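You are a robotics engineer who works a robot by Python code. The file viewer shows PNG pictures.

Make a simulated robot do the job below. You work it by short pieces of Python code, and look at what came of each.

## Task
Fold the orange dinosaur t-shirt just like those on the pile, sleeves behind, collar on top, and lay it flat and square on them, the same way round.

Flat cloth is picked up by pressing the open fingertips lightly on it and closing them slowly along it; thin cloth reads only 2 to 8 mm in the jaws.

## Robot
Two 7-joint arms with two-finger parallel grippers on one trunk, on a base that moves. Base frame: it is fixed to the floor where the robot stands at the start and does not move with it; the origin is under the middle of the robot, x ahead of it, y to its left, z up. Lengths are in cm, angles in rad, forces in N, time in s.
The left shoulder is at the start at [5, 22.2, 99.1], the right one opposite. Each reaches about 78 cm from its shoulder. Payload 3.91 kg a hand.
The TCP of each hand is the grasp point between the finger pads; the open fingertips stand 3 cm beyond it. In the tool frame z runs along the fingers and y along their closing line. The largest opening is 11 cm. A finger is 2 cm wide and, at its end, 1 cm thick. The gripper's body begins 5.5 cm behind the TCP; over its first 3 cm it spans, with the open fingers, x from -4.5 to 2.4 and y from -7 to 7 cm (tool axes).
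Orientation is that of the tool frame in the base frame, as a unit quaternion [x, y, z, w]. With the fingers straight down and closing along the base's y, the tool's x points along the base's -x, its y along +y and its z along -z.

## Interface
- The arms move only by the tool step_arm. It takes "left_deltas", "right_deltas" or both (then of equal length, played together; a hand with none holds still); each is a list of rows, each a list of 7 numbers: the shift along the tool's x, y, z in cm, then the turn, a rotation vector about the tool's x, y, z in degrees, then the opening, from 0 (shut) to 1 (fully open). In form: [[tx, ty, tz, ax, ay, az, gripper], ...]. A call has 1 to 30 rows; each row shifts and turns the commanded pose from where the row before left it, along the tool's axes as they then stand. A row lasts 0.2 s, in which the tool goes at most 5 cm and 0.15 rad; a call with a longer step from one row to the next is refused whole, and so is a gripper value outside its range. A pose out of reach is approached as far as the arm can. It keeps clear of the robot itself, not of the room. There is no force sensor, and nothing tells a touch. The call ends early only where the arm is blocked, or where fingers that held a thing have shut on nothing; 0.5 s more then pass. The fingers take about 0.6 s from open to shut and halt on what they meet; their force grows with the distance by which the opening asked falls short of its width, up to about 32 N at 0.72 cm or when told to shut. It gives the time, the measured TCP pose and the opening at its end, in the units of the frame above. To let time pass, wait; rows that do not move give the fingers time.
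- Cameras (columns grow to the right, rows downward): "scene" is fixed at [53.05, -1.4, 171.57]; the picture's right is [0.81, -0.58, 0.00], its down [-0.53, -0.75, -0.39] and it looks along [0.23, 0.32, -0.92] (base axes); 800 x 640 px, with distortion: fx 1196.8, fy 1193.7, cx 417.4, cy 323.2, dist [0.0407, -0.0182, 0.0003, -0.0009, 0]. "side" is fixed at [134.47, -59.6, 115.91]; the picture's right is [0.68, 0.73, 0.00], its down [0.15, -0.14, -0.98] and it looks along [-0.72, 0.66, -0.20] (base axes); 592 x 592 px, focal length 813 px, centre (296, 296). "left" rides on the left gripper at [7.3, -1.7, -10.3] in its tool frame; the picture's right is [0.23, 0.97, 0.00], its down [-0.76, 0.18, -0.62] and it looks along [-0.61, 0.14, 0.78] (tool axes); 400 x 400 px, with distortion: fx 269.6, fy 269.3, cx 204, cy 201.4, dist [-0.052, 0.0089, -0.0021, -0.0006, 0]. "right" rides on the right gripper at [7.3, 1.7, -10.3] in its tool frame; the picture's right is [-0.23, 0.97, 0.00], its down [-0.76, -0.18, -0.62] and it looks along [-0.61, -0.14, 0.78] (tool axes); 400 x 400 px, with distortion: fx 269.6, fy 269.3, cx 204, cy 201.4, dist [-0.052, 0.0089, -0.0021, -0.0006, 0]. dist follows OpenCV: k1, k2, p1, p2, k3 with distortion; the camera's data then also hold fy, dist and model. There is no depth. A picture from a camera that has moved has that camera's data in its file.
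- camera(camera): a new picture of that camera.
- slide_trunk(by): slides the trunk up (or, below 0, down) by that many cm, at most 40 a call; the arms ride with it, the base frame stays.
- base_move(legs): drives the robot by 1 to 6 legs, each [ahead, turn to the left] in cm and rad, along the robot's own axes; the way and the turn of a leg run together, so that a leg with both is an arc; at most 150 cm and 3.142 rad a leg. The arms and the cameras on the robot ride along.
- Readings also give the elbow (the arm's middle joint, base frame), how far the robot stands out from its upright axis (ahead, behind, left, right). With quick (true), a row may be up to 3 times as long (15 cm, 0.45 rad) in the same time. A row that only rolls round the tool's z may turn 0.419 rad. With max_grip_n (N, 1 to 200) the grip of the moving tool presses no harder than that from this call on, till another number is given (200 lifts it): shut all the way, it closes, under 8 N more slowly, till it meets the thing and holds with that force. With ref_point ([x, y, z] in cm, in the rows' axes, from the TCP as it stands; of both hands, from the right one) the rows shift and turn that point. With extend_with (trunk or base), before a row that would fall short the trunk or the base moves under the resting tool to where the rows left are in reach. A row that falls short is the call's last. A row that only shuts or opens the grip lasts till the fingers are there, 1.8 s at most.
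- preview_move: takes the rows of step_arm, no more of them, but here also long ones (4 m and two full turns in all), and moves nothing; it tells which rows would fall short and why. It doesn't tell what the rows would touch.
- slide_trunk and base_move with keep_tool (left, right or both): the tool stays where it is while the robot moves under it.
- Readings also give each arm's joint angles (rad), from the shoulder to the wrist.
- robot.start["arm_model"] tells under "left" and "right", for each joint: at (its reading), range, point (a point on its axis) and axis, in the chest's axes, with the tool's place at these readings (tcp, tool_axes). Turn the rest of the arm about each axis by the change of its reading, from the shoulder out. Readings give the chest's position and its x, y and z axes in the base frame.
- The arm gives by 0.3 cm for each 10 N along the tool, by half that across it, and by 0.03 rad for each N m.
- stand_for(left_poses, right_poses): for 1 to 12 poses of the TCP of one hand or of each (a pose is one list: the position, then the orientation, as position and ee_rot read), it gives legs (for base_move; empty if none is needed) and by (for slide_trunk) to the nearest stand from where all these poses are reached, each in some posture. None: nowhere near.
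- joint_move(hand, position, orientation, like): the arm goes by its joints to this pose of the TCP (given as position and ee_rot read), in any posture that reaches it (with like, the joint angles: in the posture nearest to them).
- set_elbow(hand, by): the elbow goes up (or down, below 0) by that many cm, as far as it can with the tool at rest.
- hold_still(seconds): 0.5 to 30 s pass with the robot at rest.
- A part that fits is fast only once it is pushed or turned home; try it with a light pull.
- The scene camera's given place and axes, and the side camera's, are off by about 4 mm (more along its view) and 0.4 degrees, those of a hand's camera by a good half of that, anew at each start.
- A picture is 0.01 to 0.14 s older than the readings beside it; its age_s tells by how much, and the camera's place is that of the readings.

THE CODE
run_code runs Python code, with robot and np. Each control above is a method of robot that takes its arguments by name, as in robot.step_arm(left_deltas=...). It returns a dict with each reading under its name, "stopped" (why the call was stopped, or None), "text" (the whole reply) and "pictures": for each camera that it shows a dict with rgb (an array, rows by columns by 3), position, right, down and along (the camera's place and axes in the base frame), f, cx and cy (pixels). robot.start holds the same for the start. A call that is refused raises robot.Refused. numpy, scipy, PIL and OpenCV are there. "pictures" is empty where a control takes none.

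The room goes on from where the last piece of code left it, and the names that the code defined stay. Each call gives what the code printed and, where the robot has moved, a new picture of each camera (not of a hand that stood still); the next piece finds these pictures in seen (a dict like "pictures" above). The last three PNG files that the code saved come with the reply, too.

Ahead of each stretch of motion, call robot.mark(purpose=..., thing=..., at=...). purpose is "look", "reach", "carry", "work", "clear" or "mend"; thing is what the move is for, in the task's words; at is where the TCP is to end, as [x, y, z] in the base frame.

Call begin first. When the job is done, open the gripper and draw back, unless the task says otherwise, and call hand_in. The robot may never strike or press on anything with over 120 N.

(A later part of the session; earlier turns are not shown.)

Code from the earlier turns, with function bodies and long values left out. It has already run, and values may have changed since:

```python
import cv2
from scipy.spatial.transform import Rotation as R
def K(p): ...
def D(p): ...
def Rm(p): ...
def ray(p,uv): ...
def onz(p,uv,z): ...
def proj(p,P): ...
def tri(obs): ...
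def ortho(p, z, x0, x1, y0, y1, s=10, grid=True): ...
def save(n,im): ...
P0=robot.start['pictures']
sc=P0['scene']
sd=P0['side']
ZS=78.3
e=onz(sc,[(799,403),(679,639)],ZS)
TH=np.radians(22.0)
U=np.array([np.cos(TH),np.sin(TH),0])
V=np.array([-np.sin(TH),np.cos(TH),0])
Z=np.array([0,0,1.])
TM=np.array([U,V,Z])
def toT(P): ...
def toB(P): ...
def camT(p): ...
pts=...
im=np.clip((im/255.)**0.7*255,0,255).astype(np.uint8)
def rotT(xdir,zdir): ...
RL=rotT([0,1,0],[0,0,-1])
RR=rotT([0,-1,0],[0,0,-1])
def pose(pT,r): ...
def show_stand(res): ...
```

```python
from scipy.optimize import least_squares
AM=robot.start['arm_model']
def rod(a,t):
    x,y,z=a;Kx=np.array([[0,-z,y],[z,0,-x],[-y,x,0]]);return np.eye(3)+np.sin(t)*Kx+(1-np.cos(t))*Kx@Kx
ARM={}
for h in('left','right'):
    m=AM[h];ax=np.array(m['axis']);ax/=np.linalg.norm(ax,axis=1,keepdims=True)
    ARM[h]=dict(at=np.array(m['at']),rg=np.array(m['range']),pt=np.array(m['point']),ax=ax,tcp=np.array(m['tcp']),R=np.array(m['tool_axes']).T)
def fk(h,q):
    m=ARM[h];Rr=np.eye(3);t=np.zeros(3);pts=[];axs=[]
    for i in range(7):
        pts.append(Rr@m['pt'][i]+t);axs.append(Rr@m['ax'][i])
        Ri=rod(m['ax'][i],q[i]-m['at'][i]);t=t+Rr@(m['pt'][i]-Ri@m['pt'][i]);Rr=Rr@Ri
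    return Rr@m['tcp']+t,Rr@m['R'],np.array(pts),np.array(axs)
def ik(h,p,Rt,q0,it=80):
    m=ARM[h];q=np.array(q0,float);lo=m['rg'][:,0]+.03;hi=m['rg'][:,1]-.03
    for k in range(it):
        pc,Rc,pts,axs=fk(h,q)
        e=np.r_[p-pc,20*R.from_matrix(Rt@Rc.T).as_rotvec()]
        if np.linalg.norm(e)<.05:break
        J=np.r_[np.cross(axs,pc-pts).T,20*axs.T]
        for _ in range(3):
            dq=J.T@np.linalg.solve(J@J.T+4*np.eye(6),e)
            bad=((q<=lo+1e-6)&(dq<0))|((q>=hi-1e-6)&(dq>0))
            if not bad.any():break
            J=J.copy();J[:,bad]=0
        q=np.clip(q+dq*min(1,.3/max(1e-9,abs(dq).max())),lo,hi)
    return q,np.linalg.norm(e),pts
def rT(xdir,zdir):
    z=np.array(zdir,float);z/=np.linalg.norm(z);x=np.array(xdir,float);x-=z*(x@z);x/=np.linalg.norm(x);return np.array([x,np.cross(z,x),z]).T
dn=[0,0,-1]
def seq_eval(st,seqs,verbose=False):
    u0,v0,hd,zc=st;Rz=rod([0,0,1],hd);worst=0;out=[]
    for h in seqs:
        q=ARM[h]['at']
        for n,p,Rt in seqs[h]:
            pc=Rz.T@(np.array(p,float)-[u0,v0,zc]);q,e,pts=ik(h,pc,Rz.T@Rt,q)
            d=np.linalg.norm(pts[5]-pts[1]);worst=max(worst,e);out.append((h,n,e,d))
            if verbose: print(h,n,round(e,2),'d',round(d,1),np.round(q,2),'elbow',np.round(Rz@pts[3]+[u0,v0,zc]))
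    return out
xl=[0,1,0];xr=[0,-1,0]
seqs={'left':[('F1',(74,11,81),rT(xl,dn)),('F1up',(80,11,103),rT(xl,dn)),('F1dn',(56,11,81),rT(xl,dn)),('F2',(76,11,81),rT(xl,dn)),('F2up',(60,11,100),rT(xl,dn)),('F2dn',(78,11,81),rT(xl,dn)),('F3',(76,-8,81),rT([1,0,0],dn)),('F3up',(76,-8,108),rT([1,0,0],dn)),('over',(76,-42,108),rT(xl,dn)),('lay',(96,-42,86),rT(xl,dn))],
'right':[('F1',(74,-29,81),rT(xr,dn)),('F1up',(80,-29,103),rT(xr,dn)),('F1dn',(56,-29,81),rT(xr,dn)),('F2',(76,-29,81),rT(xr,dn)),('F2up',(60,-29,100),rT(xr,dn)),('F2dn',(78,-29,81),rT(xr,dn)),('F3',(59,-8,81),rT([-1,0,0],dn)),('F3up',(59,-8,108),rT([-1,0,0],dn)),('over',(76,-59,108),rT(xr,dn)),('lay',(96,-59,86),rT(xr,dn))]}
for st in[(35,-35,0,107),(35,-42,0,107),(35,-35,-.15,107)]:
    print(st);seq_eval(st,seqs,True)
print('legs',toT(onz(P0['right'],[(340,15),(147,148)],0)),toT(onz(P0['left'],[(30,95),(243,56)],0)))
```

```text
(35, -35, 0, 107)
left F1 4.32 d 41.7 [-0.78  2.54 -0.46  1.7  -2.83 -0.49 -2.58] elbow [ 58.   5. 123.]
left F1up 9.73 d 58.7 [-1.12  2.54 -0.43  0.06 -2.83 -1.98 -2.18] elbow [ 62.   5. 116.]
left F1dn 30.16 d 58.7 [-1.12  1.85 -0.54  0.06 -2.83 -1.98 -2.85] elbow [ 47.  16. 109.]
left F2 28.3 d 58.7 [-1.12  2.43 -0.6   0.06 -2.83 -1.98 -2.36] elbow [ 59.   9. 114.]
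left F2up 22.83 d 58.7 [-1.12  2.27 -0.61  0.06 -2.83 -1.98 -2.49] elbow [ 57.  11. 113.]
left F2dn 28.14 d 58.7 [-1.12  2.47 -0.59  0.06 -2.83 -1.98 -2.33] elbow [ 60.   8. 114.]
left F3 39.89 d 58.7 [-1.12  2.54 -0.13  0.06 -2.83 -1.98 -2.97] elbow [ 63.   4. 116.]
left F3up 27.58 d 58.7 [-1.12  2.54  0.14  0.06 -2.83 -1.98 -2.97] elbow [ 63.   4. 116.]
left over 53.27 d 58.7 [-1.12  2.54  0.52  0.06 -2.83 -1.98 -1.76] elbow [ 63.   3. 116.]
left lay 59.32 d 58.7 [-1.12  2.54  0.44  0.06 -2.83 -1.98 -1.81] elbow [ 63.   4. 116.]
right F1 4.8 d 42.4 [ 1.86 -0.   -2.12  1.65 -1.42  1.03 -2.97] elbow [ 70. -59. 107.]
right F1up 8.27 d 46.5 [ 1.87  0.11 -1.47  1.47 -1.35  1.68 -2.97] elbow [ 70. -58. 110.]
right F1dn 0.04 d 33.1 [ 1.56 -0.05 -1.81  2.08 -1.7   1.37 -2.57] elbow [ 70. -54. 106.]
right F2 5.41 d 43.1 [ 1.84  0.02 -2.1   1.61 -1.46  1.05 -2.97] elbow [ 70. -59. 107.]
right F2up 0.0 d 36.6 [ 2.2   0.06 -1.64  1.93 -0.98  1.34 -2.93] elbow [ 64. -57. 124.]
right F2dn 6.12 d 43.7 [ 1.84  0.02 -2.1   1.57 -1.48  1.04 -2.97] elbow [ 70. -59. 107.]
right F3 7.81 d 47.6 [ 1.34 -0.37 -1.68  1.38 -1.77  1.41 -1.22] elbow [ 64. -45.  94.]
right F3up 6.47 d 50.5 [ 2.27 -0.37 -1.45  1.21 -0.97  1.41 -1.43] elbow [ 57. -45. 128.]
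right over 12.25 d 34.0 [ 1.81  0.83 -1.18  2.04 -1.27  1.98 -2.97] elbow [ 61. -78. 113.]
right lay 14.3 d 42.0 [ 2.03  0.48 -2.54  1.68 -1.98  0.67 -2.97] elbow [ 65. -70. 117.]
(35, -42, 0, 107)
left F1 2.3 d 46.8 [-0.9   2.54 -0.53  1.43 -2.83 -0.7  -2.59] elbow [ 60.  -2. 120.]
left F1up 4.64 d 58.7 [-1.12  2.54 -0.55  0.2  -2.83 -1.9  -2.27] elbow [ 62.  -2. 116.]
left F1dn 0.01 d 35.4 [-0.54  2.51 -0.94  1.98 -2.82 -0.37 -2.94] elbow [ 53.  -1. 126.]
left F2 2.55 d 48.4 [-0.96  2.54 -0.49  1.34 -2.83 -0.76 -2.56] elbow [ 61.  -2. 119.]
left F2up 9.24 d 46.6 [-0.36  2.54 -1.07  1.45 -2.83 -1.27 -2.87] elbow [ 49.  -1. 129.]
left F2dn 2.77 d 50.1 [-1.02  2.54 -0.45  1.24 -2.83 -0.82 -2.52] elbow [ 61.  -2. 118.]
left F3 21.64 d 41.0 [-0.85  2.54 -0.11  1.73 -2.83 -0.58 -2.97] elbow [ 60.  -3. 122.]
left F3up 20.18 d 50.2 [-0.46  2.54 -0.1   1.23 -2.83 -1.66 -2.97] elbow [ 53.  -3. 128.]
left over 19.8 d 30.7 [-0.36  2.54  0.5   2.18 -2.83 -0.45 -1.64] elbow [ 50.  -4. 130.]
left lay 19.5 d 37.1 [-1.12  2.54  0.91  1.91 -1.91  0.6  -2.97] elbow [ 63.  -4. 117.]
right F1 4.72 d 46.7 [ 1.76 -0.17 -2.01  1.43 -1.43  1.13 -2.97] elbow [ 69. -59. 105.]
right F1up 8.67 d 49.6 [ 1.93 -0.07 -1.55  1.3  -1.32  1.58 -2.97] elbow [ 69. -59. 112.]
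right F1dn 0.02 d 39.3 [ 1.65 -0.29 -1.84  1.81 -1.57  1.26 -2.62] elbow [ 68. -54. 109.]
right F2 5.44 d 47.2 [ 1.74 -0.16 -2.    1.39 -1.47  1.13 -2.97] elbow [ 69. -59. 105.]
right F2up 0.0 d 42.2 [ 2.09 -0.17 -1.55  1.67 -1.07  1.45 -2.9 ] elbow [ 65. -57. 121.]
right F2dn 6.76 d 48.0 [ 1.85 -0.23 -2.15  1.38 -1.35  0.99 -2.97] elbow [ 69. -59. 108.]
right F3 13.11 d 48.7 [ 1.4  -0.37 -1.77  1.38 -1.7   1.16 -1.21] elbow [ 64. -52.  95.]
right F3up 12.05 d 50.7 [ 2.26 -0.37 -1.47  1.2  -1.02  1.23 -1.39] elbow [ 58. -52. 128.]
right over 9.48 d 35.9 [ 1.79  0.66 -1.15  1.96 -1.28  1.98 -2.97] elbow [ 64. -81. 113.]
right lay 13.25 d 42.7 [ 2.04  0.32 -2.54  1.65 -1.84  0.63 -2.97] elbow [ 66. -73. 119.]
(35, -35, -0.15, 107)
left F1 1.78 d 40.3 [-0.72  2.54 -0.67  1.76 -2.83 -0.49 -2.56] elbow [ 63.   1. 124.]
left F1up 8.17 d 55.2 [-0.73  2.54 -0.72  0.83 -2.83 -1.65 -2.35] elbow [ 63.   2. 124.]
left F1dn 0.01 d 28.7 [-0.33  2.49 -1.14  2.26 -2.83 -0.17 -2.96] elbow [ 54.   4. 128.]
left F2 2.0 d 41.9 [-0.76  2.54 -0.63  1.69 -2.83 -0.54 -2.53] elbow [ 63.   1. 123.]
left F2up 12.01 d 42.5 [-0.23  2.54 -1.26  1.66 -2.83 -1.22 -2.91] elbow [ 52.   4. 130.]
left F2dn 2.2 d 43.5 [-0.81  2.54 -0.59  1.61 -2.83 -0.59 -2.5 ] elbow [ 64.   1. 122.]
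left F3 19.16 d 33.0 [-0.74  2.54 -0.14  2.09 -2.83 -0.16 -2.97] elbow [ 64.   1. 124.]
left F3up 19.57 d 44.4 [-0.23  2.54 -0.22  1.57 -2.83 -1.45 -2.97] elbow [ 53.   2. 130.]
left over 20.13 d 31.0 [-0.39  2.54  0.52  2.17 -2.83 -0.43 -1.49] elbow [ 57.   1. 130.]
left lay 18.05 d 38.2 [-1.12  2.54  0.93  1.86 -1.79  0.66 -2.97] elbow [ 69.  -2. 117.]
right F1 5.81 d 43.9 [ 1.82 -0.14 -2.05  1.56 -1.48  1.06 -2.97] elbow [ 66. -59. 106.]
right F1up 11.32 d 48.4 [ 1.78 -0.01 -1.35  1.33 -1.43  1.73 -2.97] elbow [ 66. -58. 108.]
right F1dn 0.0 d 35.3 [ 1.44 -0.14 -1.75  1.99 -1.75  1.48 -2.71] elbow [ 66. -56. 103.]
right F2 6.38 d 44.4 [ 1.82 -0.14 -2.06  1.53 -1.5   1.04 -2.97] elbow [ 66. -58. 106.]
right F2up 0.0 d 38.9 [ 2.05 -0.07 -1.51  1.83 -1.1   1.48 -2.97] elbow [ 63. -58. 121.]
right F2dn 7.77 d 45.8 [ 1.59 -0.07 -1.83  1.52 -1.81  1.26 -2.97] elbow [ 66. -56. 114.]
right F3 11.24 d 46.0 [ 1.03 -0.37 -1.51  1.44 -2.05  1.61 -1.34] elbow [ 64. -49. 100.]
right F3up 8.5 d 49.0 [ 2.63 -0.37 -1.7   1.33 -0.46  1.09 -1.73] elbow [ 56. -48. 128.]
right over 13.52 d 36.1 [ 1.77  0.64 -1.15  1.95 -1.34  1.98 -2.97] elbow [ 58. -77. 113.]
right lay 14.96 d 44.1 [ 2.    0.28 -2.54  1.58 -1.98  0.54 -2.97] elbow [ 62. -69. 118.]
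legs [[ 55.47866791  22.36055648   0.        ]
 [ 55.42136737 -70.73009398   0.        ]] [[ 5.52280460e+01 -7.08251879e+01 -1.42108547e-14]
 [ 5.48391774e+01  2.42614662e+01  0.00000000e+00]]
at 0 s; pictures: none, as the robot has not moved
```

```python
def ikn(h,p,Rt,q0,it=150,qref=None):
    # IK with a pull toward mid-range in the null space
    m=ARM[h];q=np.array(q0,float);lo=m['rg'][:,0]+.03;hi=m['rg'][:,1]-.03;mid=(lo+hi)/2;hw=(hi-lo)/2
    for k in range(it):
        pc,Rc,pts,axs=fk(h,q)
        e=np.r_[p-pc,20*R.from_matrix(Rt@Rc.T).as_rotvec()]
        J=np.r_[np.cross(axs,pc-pts).T,20*axs.T]
        Ji=J.T@np.linalg.inv(J@J.T+1*np.eye(6))
        g=-((q-mid)/hw)**7*.15 if k<it-25 else np.zeros(7)
        dq=Ji@e+(np.eye(7)-np.linalg.pinv(J)@J)@g
        q=np.clip(q+dq*min(1,.2/max(1e-9,abs(dq).max())),lo,hi)
    pc,Rc,pts,axs=fk(h,q);e=np.r_[p-pc,20*R.from_matrix(Rt@Rc.T).as_rotvec()]
    return q,np.linalg.norm(e),pts,np.min(np.minimum(q-m['rg'][:,0],m['rg'][:,1]-q))
qL_alt=np.array([2.9,0.739,0.822-np.pi,1.703,-0.651,1.834,-2.436])
print(fk('left',qL_alt)[:2])
def seq_eval(st,seqs,q0):
    u0,v0,hd,zc=st;Rz=rod([0,0,1],hd)
    for h in seqs:
        q=q0[h]
        for n,p,Rt in seqs[h]:
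            pc=Rz.T@(np.array(p,float)-[u0,v0,zc]);q,e,pts,mg=ikn(h,pc,Rz.T@Rt,q)
            d=np.linalg.norm(pts[5]-pts[1])
            print(h,n,'err',round(e,2),'d',round(d,1),'mg',round(mg,2),np.round(q,2),'elbow',np.round(Rz@pts[3]+[u0,v0,zc]))
xu=[1,0,0]
seqs={'left':[('F1',(74,11,81),rT(xr,dn)),('F1up',(80,11,103),rT(xr,dn)),('F1dn',(56,11,81),rT(xr,dn)),('F2',(76,11,81),rT(xr,dn)),('F2up',(60,11,100),rT(xr,dn)),('F2dn',(78,11,81),rT(xr,dn)),('F3',(76,-8,81),rT(xu,dn)),('F3up',(76,-8,108),rT(xu,dn)),('over',(76,-42,108),rT(xl,dn)),('lay',(96,-42,86),rT(xl,dn))],
'right':[('F1',(74,-29,81),rT(xl,dn)),('F1up',(80,-29,103),rT(xl,dn)),('F1dn',(56,-29,81),rT(xl,dn)),('F2',(76,-29,81),rT(xl,dn)),('F2up',(60,-29,100),rT(xl,dn)),('F2dn',(78,-29,81),rT(xl,dn)),('F3',(59,-8,81),rT(xu,dn)),('F3up',(59,-8,108),rT(xu,dn)),('over',(76,-59,108),rT(xl,dn)),('lay',(96,-59,86),rT(xl,dn))]}
for st in[(35,-35,0,105),(35,-30,-.25,105)]:
    print(st);seq_eval(st,seqs,{'left':qL_alt,'right':ARM['right']['at']})
```

```text
(array([32.87656912, 24.34311354, 10.83209417]), array([[-9.98420287e-01, -7.33487132e-04, -5.61839655e-02],
       [-6.92808638e-04,  9.99999569e-01, -7.42844386e-04],
       [ 5.61845255e-02, -7.02864230e-04, -9.98420207e-01]]))
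(35, -35, 0, 105)
left F1 err 0.0 d 41.8 mg 0.58 [ 1.41  1.43 -1.55  1.69 -1.61  1.43 -1.31] elbow [ 46.  16. 104.]
left F1up err 0.0 d 49.5 mg 0.16 [ 2.23  1.1  -1.96  1.27 -1.36  1.85 -1.43] elbow [ 52.  13. 114.]
left F1dn err 0.0 d 29.1 mg 0.27 [ 1.12  2.05 -1.47  2.24 -1.6   1.2  -1.36] elbow [ 29.  15. 110.]
left F2 err 0.0 d 43.4 mg 0.54 [ 1.3   1.37 -1.42  1.61 -1.63  1.46 -1.33] elbow [ 48.  16. 103.]
left F2up err 0.0 d 34.1 mg 0.36 [ 0.65  2.2  -0.55  2.04 -1.04  1.52 -1.48] elbow [ 31.  12. 119.]
left F2dn err 0.0 d 45.1 mg 0.35 [-0.8   2.16  0.22  1.53 -1.05  0.98 -1.47] elbow [ 54.  12. 115.]
left F3 err 0.0 d 36.7 mg 0.21 [-0.92  2.36  0.52  1.93 -1.28  0.93  0.8 ] elbow [ 58.   8. 117.]
left F3up err 0.0 d 42.5 mg 0.2 [-0.49  2.36  0.8   1.66 -0.88  1.63  0.61] elbow [ 52.   7. 124.]
left over err 22.16 d 46.4 mg 0.03 [-0.97  2.54  1.49  1.46 -0.97  1.62  2.93] elbow [ 61.   3. 119.]
left lay err 36.59 d 52.1 mg 0.03 [-1.12  2.54  1.13  1.09 -1.11  1.23  2.56] elbow [ 63.   3. 115.]
right F1 err 0.0 d 44.5 mg 0.46 [ 1.6   0.06 -1.77  1.56 -1.54  1.38 -0.08] elbow [ 70. -57. 105.]
right F1up err 0.0 d 51.8 mg 0.36 [ 2.11 -0.04 -1.79  1.11 -0.98  1.61 -0.46] elbow [ 66. -54. 120.]
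right F1dn err 0.0 d 32.8 mg 0.35 [ 1.63 -0.05 -1.79  2.09 -1.63  1.35  0.57] elbow [ 70. -54. 106.]
right F2 err 0.0 d 46.0 mg 0.45 [ 1.58  0.05 -1.75  1.48 -1.54  1.39 -0.15] elbow [ 70. -57. 105.]
right F2up err 0.0 d 37.3 mg 0.47 [ 2.2   0.07 -1.59  1.9  -0.96  1.41  0.2 ] elbow [ 64. -57. 123.]
right F2dn err 0.0 d 47.6 mg 0.44 [ 1.58  0.03 -1.75  1.39 -1.53  1.4  -0.22] elbow [ 70. -56. 105.]
right F3 err 14.73 d 51.2 mg 0.03 [ 1.36 -0.37 -1.6   1.16 -1.77  1.59  1.79] elbow [ 66. -45.  99.]
right F3up err 14.2 d 55.4 mg 0.03 [ 2.43 -0.37 -1.57  0.81 -0.72  1.66  1.49] elbow [ 58. -45. 125.]
right over err 0.0 d 42.2 mg 0.23 [ 2.37  0.83 -1.92  1.67 -1.02  1.78 -0.77] elbow [ 55. -78. 120.]
right lay err 0.0 d 56.0 mg 0.48 [ 1.62  0.39 -1.71  0.74 -1.45  1.52 -1.23] elbow [ 68. -67. 106.]
(35, -30, -0.25, 105)
left F1 err 0.0 d 35.7 mg 0.54 [ 1.24  1.83 -1.48  1.97 -1.58  1.33 -1.17] elbow [ 47.  20. 107.]
left F1up err 3.0 d 43.8 mg 0.03 [ 2.39  1.49 -1.87  1.59 -1.49  1.98 -1.21] elbow [ 56.  18. 108.]
left F1dn err 0.0 d 23.8 mg 0.07 [ 0.84  2.45 -1.58  2.44 -1.58  0.83 -1.33] elbow [ 35.  14. 119.]
left F2 err 0.0 d 37.3 mg 0.61 [ 0.65  1.81 -0.99  1.9  -1.49  1.21 -1.19] elbow [ 50.  19. 110.]
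left F2up err 0.0 d 29.0 mg 0.16 [ 1.2   2.41 -0.88  2.25 -1.08  1.72 -1.35] elbow [ 32.  15. 114.]
left F2dn err 0.0 d 39.0 mg 0.69 [ 0.81  1.72 -1.06  1.83 -1.53  1.3  -1.19] elbow [ 51.  19. 108.]
left F3 err 0.0 d 31.1 mg 0.35 [ 1.18  1.35 -1.33  2.16 -1.72  1.5   1.06] elbow [ 60.  16. 102.]
left F3up err 0.0 d 37.8 mg 0.07 [ 2.49  1.15 -1.91  1.88 -1.06  1.94  1.02] elbow [ 61.  14. 116.]
left over err 0.0 d 49.7 mg 0.24 [ 2.45  0.02 -2.12  1.26 -0.58  1.5   2.76] elbow [ 64. -16. 127.]
left lay err 1.16 d 58.6 mg 0.21 [ 1.59 -0.19 -1.71  0.26 -1.43  1.53  2.27] elbow [ 71. -24. 105.]
right F1 err 0.0 d 46.5 mg 0.32 [ 1.58 -0.09 -1.74  1.45 -1.55  1.4  -0.29] elbow [ 64. -56. 105.]
right F1up err 0.0 d 54.2 mg 0.16 [ 2.09 -0.24 -1.74  0.92 -1.    1.65 -0.68] elbow [ 61. -50. 119.]
right F1dn err 0.0 d 32.5 mg 0.33 [ 1.63 -0.07 -1.78  2.1  -1.63  1.36  0.36] elbow [ 64. -56. 106.]
right F2 err 0.0 d 48.2 mg 0.29 [ 1.56 -0.11 -1.73  1.35 -1.55  1.42 -0.36] elbow [ 64. -55. 104.]
right F2up err 0.0 d 37.7 mg 0.43 [ 2.21  0.03 -1.57  1.89 -0.95  1.4  -0.02] elbow [ 58. -58. 123.]
right F2dn err 0.0 d 50.0 mg 0.26 [ 1.55 -0.14 -1.72  1.24 -1.55  1.43 -0.44] elbow [ 64. -54. 104.]
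right F3 err 16.68 d 49.1 mg 0.03 [ 1.28 -0.37 -1.61  1.3  -1.83  1.65  1.72] elbow [ 63. -47.  97.]
right F3up err 13.6 d 54.0 mg 0.03 [ 2.59 -0.37 -1.54  0.94 -0.57  1.58  1.34] elbow [ 51. -44. 128.]
right over err 0.0 d 47.5 mg 0.28 [ 2.28  0.56 -1.93  1.39 -1.    1.73 -1.05] elbow [ 51. -72. 121.]
right lay err 2.67 d 58.6 mg 0.23 [ 1.6  -0.02 -1.79  0.26 -1.34  1.49 -1.54] elbow [ 64. -58. 105.]
at 0 s; pictures: none, as the robot has not moved
```

```python
SH='orange dinosaur t-shirt'
def brief(r):
    global last
    last=r
    print('stopped',r['stopped'],'t',r.get('time_s'))
    for h in('left','right'):
        if h+'_position' in r:
            Rt=TM@R.from_quat(r[h+'_ee_rot']).as_matrix()
            print(h,'T',np.round(toT(r[h+'_position']),2),'x',np.round(Rt[:,0],2),'z',np.round(Rt[:,2],2),'open',r[h+'_opening'],'q',r.get(h+'_joint angles'),'elb',np.round(toT(r[h+'_elbow'])))
    if 'robot x, y, heading' in r:
        x,y,hd=r['robot x, y, heading'];print('base T',np.round(toT([x,y,0])[:2],1),round(hd-TH,3),'chest',r['chest position'],'out',r['stands out'])
robot.mark(purpose='reach',thing=SH,at=list(map(float,toB([74,-28.5,81]))))
r=robot.slide_trunk(by=9);brief(r)
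r=robot.base_move(legs=[[15,0],[11,0.384]]);brief(r)
```

```text
stopped None t 1.6
left T [ 38.99  10.52 120.47] x [-0.93  0.37  0.  ] z [ 0.  0. -1.] open 10.99 q [-0.185, 2.402, 0.822, 1.705, -0.651, 1.834, -2.435] elb [ 25.  34. 130.]
right T [ 28.41 -18.94 114.12] x [-0.93  0.38  0.  ] z [ 0.  0. -1.] open 10.99 q [2.395, 0.463, -1.698, 1.74, -0.805, 1.695, -1.862] elb [ 10. -40. 128.]
base T [0.1 0.3] -0.385 chest [0.01, -0.0, 108.12] out [38.0, 29.0, 49.0, 40.0]
stopped None t 4.6
left T [ 57.    16.53 120.52] x [-1. -0.  0.] z [ 0.  0. -1.] open 10.99 q [-0.185, 2.403, 0.822, 1.703, -0.651, 1.834, -2.435] elb [ 35.  33. 130.]
right T [ 58.27 -14.7  114.17] x [-1. -0.  0.] z [ 0.  0. -1.] open 10.99 q [2.395, 0.461, -1.696, 1.737, -0.805, 1.696, -1.862] elb [ 49. -41. 128.]
base T [24.7 -8. ] -0.004 chest [25.95, 2.04, 108.12] out [38.0, 29.0, 49.0, 40.0]
at 5 s; pictures: scene, right, left, side
```

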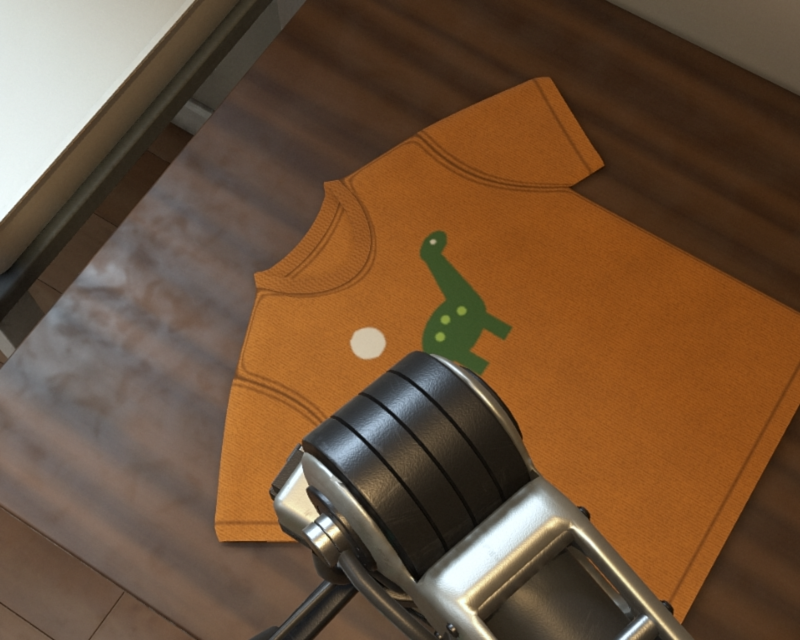

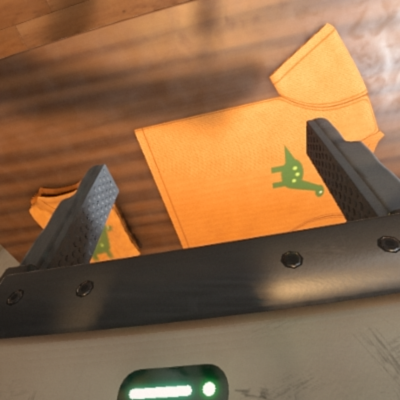

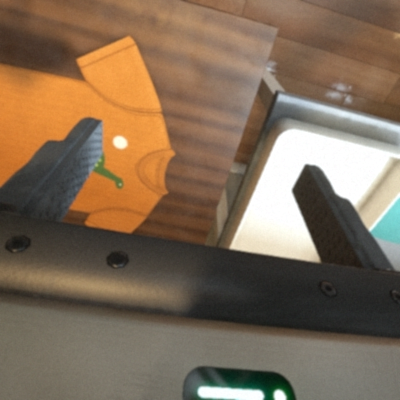

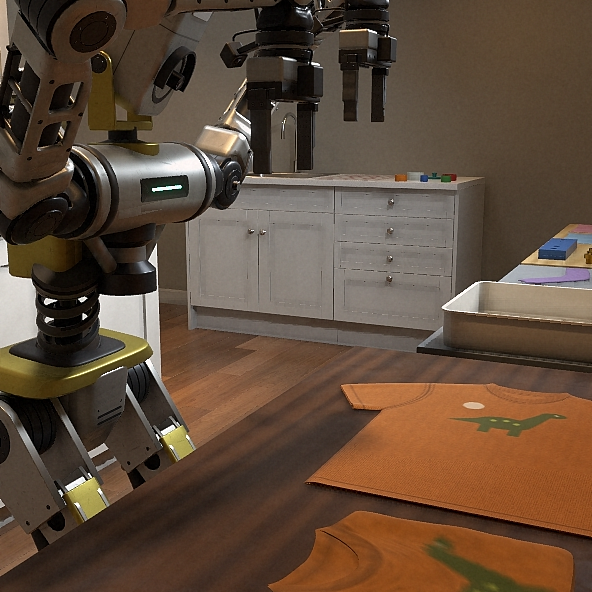

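```python
from scipy.spatial.transform import Slerp
PICS={'s1':dict(seen)}
def cur(h,r=None):
    r=r or last
    return toT(r[h+'_position']),TM@R.from_quat(r[h+'_ee_rot']).as_matrix()
def rows_from(p0,R0,poses):
    rows=[];p=np.array(p0,float);Rc=R0
    for (pp,Rn,g) in poses:
        rows.append([*map(float,Rc.T@(np.array(pp)-p)),*map(float,np.degrees(R.from_matrix(Rc.T@Rn).as_rotvec())),float(g)])
        p=np.array(pp,float);Rc=Rn
    return rows
def ease(n,k=1.0):
    t=np.arange(1,n+1)/n
    return (1-k)*t+k*(.5-.5*np.cos(np.pi*t))
def seg(p0,R0,g0,p1,R1,g1,n,k=.5,via=None):
    sl=Slerp([0,1],R.from_matrix([R0,R1]));out=[];p0=np.array(p0,float);p1=np.array(p1,float)
    for s in np.clip(ease(n,k),0,1):
        p=p0+(p1-p0)*s if via is None else (1-s)**2*p0+2*s*(1-s)*np.array(via,float)+s*s*p1
        out.append((p,sl(s).as_matrix(),g0+(g1-g0)*s))
    return out
def handcam(h,pT,RT):
    # camera of hand h for a TCP pose in the table frame
    c=camT(P0[h]);p0,R0=cur(h,robot.start);M=RT@R0.T
    q=dict(c);q['position']=np.array(pT)+M@(c['position']-p0)
    for k in('right','down','along'):q[k]=M@c[k]
    return q
im=cv2.resize(seen['right']['rgb'],None,fx=2,fy=2)
for pT,col in[((80,-36,104),(255,0,0)),((78,-38,108),(0,255,0)),((82,-38,104),(0,255,255))]:
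    c=handcam('right',pT,rT(xl,dn));uv=proj(c,[(75,-39,81),(98,-39,81),(98,-62,81),(75,-62,81)])
    cv2.polylines(im,[(uv*2).astype(np.int32)],True,col,2)
save('o1.png',im)
save('o2.png',ortho(camT(seen['right']),81,45,110,-75,30,9))
p,Rr=cur('right');rows=rows_from(p,Rr,seg(p,Rr,1,(80,-38,104),rT(xl,dn),1,14))
print(robot.preview_move(right_deltas=rows)['text'])
p,Rr=cur('left');rowsL=rows_from(p,Rr,seg(p,Rr,1,(74,10.2,92),rT(xr,dn),.4,14))
print(robot.preview_move(left_deltas=rowsL)['text'])
```

```text
every row is in reach
every row is in reach
at 5 s; pictures: scene, side, o1.png, o2.png
```

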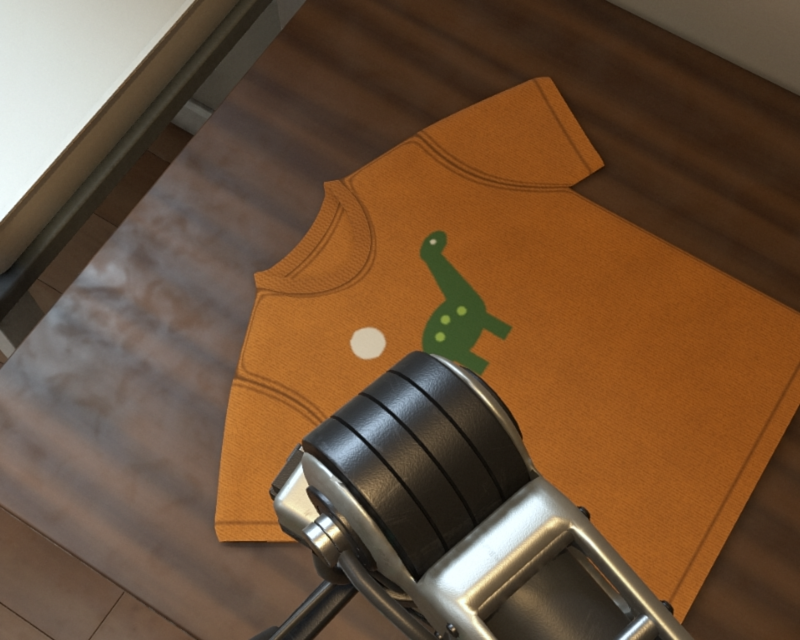

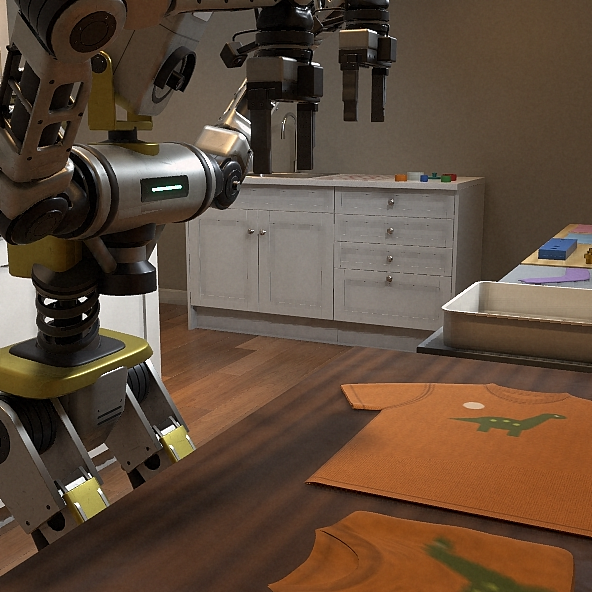

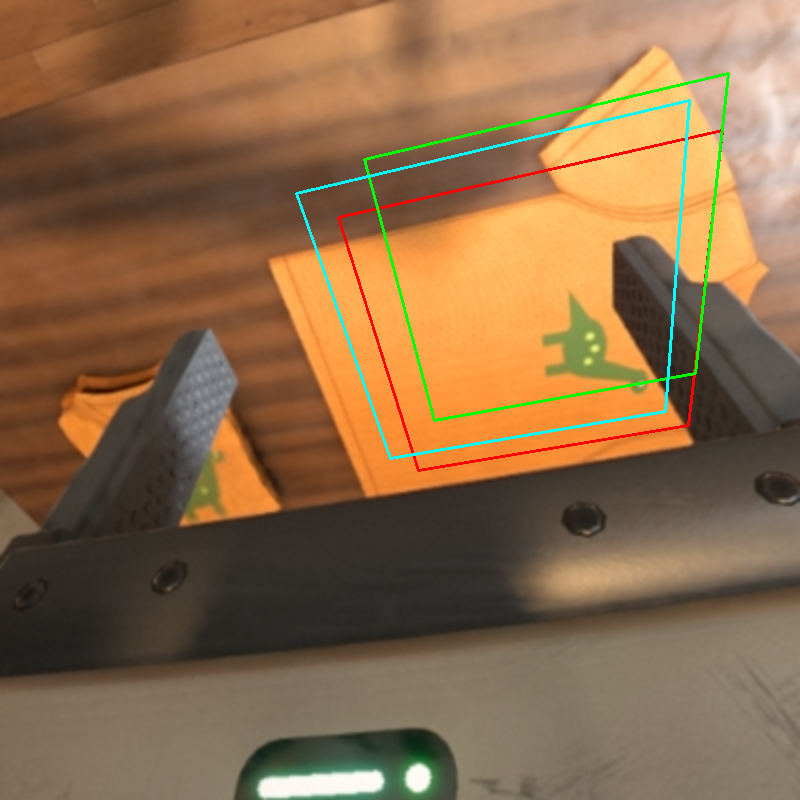

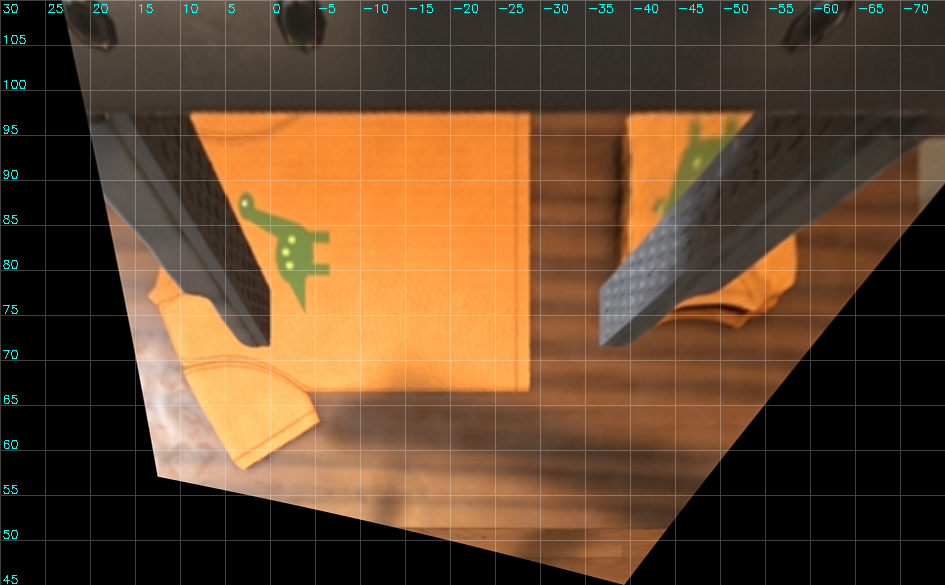

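```python
mask=np.zeros((400,400),np.uint8)
cv2.fillPoly(mask,[np.array([(3,3),(396,3),(396,175),(362,138),(345,138),(325,113),(302,116),(302,157),(340,217),(95,255),(122,190),(105,160),(88,163),(60,200),(3,262)])],1)
best=[]
pc=np.array([(a,b,81.5) for a in np.linspace(75,99,6) for b in np.linspace(-38.5,-59.5,6)])
a0=np.array([58.27,-14.7,114.2]);a1=np.array([74.5,-28.5,84])
for yaw in(90,105,120,135):
  for uu in range(72,85,2):
    for vv in range(-44,-29,2):
      for zz in range(98,113,2):
        c=handcam('right',(uu,vv,zz),rT([np.cos(np.radians(yaw)),np.sin(np.radians(yaw)),0],dn));uv=np.round(proj(c,pc)).astype(int)
        if (uv<0).any() or (uv>399).any() or not mask[uv[:,1],uv[:,0]].all():continue
        pp=np.array([uu,vv,zz]);best.append((np.linalg.norm(pp-a0)+np.linalg.norm(pp-a1),yaw,uu,vv,zz))
best.sort();print(np.linalg.norm(a1-a0),best[:8])
st=(24.7,-8.0,-0.004,108.1)
seqs={'left':[('pre',(74,10.2,92),rT(xr,dn)),('F1',(74,11,81),rT(xr,dn)),('F1up',(77,11,105),rT(xr,dn)),('F1dn',(56,11,81),rT(xr,dn)),('F2',(76,11,81),rT(xr,dn)),('F2up',(60,11,100),rT(xr,dn)),('F2dn',(78,11,81),rT(xr,dn)),('F3',(76,-8,81),rT(xu,dn)),('F3up',(74,-8,108),rT(xu,dn))],
'right':[('F1',(74,-29,81),rT(xl,dn)),('F1up',(77,-29,105),rT(xl,dn)),('F1dn',(56,-29,81),rT(xl,dn)),('F2',(76,-29,81),rT(xl,dn)),('F2up',(60,-29,100),rT(xl,dn)),('F2dn',(78,-29,81),rT(xl,dn)),('F3',(59,-8,81),rT(xu,dn)),('F3up',(59,-8,108),rT(xu,dn))]}
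seq_eval(st,seqs,{'left':np.array([2.1,.8,-2,1.3,-1,1.3,-1.3]),'right':ARM['right']['at']})
```

```text
36.957988311053946 [(np.float64(54.874329143124115), 135, 76, -34, 112), (np.float64(56.61148469174775), 120, 80, -32, 112), (np.float64(56.95104431820734), 120, 82, -32, 110), (np.float64(57.34621248011546), 120, 82, -30, 112), (np.float64(58.31465778086982), 135, 78, -36, 112), (np.float64(58.4880345245805), 120, 82, -34, 110), (np.float64(58.64659073937831), 120, 82, -32, 112), (np.float64(59.18999568474348), 105, 84, -32, 110)]
left pre err 0.0 d 44.5 mg 0.51 [ 1.78  0.67 -1.78  1.56 -1.41  1.5  -0.7 ] elbow [ 54.  31. 113.]
left F1 err 0.0 d 45.1 mg 0.62 [ 1.47  0.68 -1.69  1.53 -1.64  1.38 -0.71] elbow [ 54.  31. 105.]
left F1up err 0.0 d 49.9 mg 0.34 [ 2.08  0.52 -1.89  1.24 -1.14  1.66 -0.9 ] elbow [ 53.  27. 121.]
left F1dn err 0.0 d 27.6 mg 0.21 [ 1.4   1.   -1.71  2.3  -1.83  1.42 -0.24] elbow [ 47.  38. 105.]
left F2 err 0.0 d 47.0 mg 0.62 [ 1.47  0.63 -1.68  1.42 -1.63  1.39 -0.77] elbow [ 55.  30. 105.]
left F2up err 0.0 d 32.3 mg 0.4 [ 2.11  0.92 -1.79  2.11 -1.19  1.59 -0.41] elbow [ 47.  37. 118.]
left F2dn err 0.0 d 49.0 mg 0.62 [ 1.47  0.57 -1.69  1.3  -1.6   1.39 -0.83] elbow [ 56.  29. 105.]
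left F3 err 0.0 d 51.9 mg 0.5 [ 1.48  0.1  -1.71  1.11 -1.59  1.4   1.02] elbow [ 59.  15. 105.]
left F3up err 0.0 d 53.0 mg 0.34 [ 2.12  0.06 -1.85  1.03 -0.98  1.66  0.93] elbow [ 55.  14. 123.]
right F1 err 0.0 d 45.1 mg 0.63 [ 1.47  0.71 -1.7   1.52 -1.64  1.38 -0.75] elbow [ 53. -48. 106.]
right F1up err 0.0 d 50.0 mg 0.34 [ 2.08  0.55 -1.9   1.24 -1.15  1.67 -0.94] elbow [ 53. -44. 120.]
right F1dn err 0.0 d 27.6 mg 0.21 [ 1.38  1.07 -1.69  2.3  -1.83  1.42 -0.32] elbow [ 45. -55. 105.]
right F2 err 0.0 d 47.1 mg 0.62 [ 1.47  0.66 -1.68  1.42 -1.63  1.39 -0.81] elbow [ 54. -47. 105.]
right F2up err 0.0 d 32.3 mg 0.4 [ 2.11  0.98 -1.8   2.11 -1.2   1.61 -0.46] elbow [ 45. -54. 117.]
right F2dn err 0.0 d 49.1 mg 0.62 [ 1.47  0.6  -1.68  1.3  -1.6   1.39 -0.87] elbow [ 55. -46. 105.]
right F3 err 0.0 d 37.7 mg 0.63 [ 1.52  0.26 -1.79  1.88 -1.69  1.37  1.63] elbow [ 59. -36. 106.]
right F3up err 0.0 d 41.4 mg 0.47 [ 2.27  0.26 -1.71  1.71 -0.9   1.54  1.39] elbow [ 52. -36. 127.]
at 5 s; pictures: none, as the robot has not moved
```

```python
def yawR(deg,z=dn): return rT([np.cos(np.radians(deg)),np.sin(np.radians(deg)),0],z)
def mark(purpose,atT,thing=SH): robot.mark(purpose=purpose,thing=thing,at=[round(float(a),1) for a in toB(atT)])
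p,Rr=cur('right');mark('reach',(76,-34,112))
r=robot.step_arm(right_deltas=rows_from(p,Rr,seg(p,Rr,1,(76,-34,112),yawR(135),1,9)));brief(r)
PICS['pile1']=robot.camera(camera='right')['pictures']['right']
mark('reach',(73,10.2,96))
try:
    r=robot.joint_move(hand='left',position=list(map(float,toB((73,10.2,96)))),orientation=list(map(float,R.from_matrix(TM.T@yawR(-90)).as_quat())),like=[1.9,0.67,-1.8,1.56,-1.35,1.55,-0.7]);brief(r)
except robot.Refused as e: print('refused',e)
save('o1.png',cv2.resize(PICS['pile1']['rgb'],None,fx=2.5,fy=2.5,interpolation=cv2.INTER_CUBIC))
save('o2.png',ortho(camT(PICS['pile1']),81,65,110,-70,-25,20))
```

```text
stopped None t 6.8
left T [ 57.01  16.55 120.52] x [-1. -0.  0.] z [ 0.  0. -1.] open 10.99 q [-0.185, 2.402, 0.822, 1.705, -0.651, 1.834, -2.435] elb [ 35.  33. 130.]
right T [ 76.04 -34.   112.04] x [-0.71  0.71  0.01] z [-0.  0. -1.] open 10.99 q [2.243, 0.592, -1.984, 1.119, -1.07, 1.803, -1.887] elb [ 50. -45. 124.]
base T [24.7 -8. ] -0.004 chest [25.97, 2.06, 108.17] out [57.0, 29.0, 49.0, 44.0]
stopped None t 11.9
left T [73.06 10.18 95.96] x [ 0. -1. -0.] z [-0.  0. -1.] open 10.99 q [1.892, 0.663, -1.805, 1.583, -1.319, 1.539, -0.682] elb [ 53.  31. 116.]
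right T [ 76.02 -33.97 112.01] x [-0.71  0.71  0.  ] z [-0.  0. -1.] open 10.99 q [2.243, 0.593, -1.981, 1.122, -1.072, 1.803, -1.885] elb [ 50. -45. 124.]
base T [24.7 -8. ] -0.002 chest [25.98, 2.06, 108.1] out [57.0, 29.0, 46.0, 44.0]
at 12 s; pictures: scene, right, left, side, o1.png, o2.png
```

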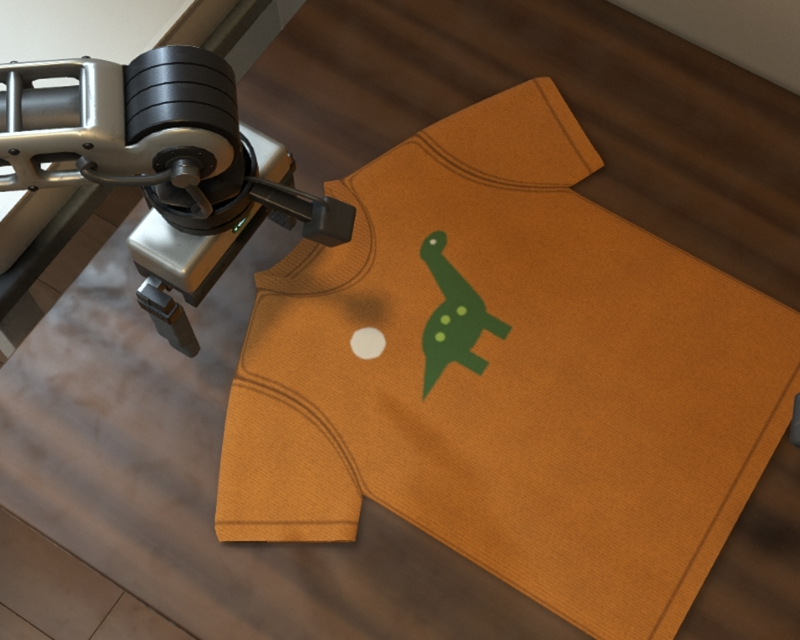

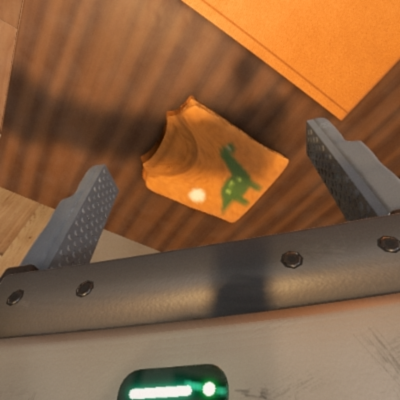

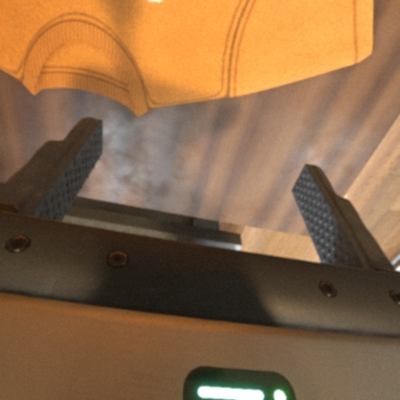

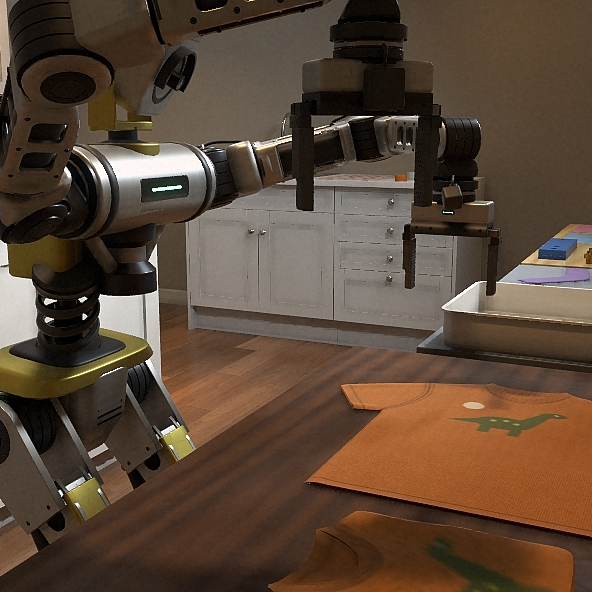

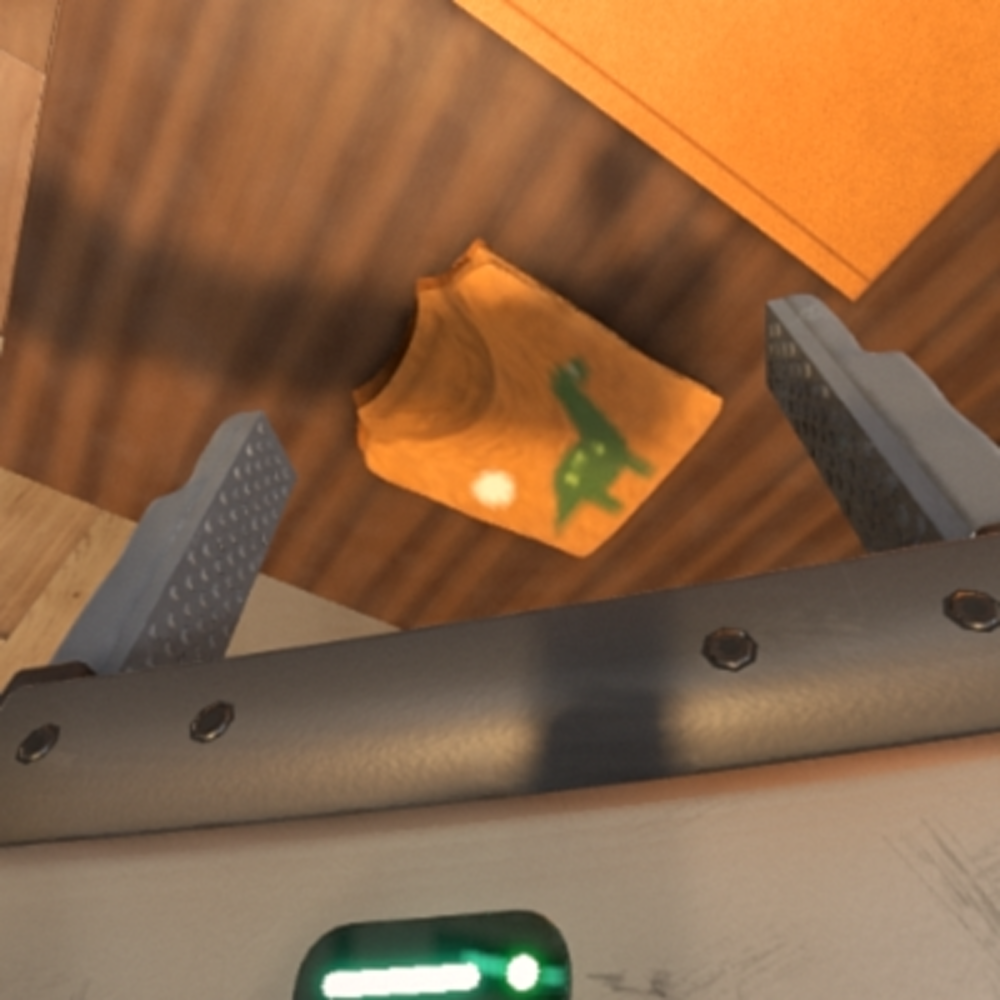

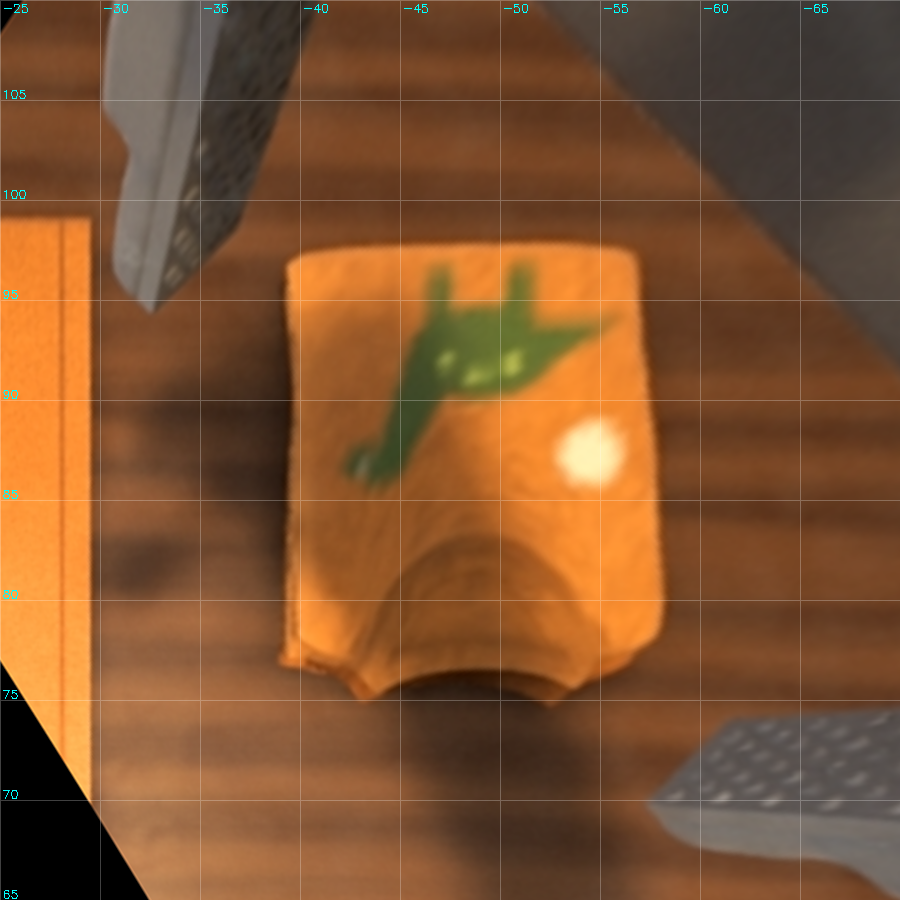

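```python
PICS['s2']=dict(seen)
def crop(p,x0,y0,x1,y1,s=8,gam=1.0,grid=10):
    im=cv2.resize(np.ascontiguousarray(p['rgb'][y0:y1,x0:x1]),None,fx=s,fy=s,interpolation=cv2.INTER_CUBIC)
    im=np.ascontiguousarray(np.clip((im/255.)**gam*255,0,255).astype(np.uint8))
    if grid:
      for x in range((x0//grid+1)*grid,x1,grid):
        c=int((x-x0+.5)*s);cv2.line(im,(c,0),(c,6),(0,255,255),1);cv2.putText(im,str(x),(c-10,18),0,.35,(0,255,255),1)
      for y in range((y0//grid+1)*grid,y1,grid):
        c=int((y-y0+.5)*s);cv2.line(im,(0,c),(6,c),(0,255,255),1);cv2.putText(im,str(y),(8,c+4),0,.35,(0,255,255),1)
    return im
a=[ortho(camT(PICS['pile1']),z,70,102,-62,-34,12) for z in(80.5,81.5,82.5)]
b=[np.clip(ortho(camT(sd),z,70,102,-62,-34,12)*1.5,0,255).astype(np.uint8) for z in(80.5,81.5,82.5)]
c=[ortho(camT(PICS['s1']['right']),z,70,102,-62,-34,12) for z in(80.5,81.5,82.5)]
save('o1.png',np.vstack([np.hstack(a),np.hstack(b),np.hstack(c)]))
save('o2.png',np.hstack([ortho(camT(q),78.3,55,95,-10,20,12) for q in(sc,PICS['s2']['left'],PICS['s1']['left'])]))
save('o3.png',crop(PICS['s1']['right'],10,170,160,280,7))
```

```text
at 12 s; pictures: o1.png, o2.png, o3.png
```

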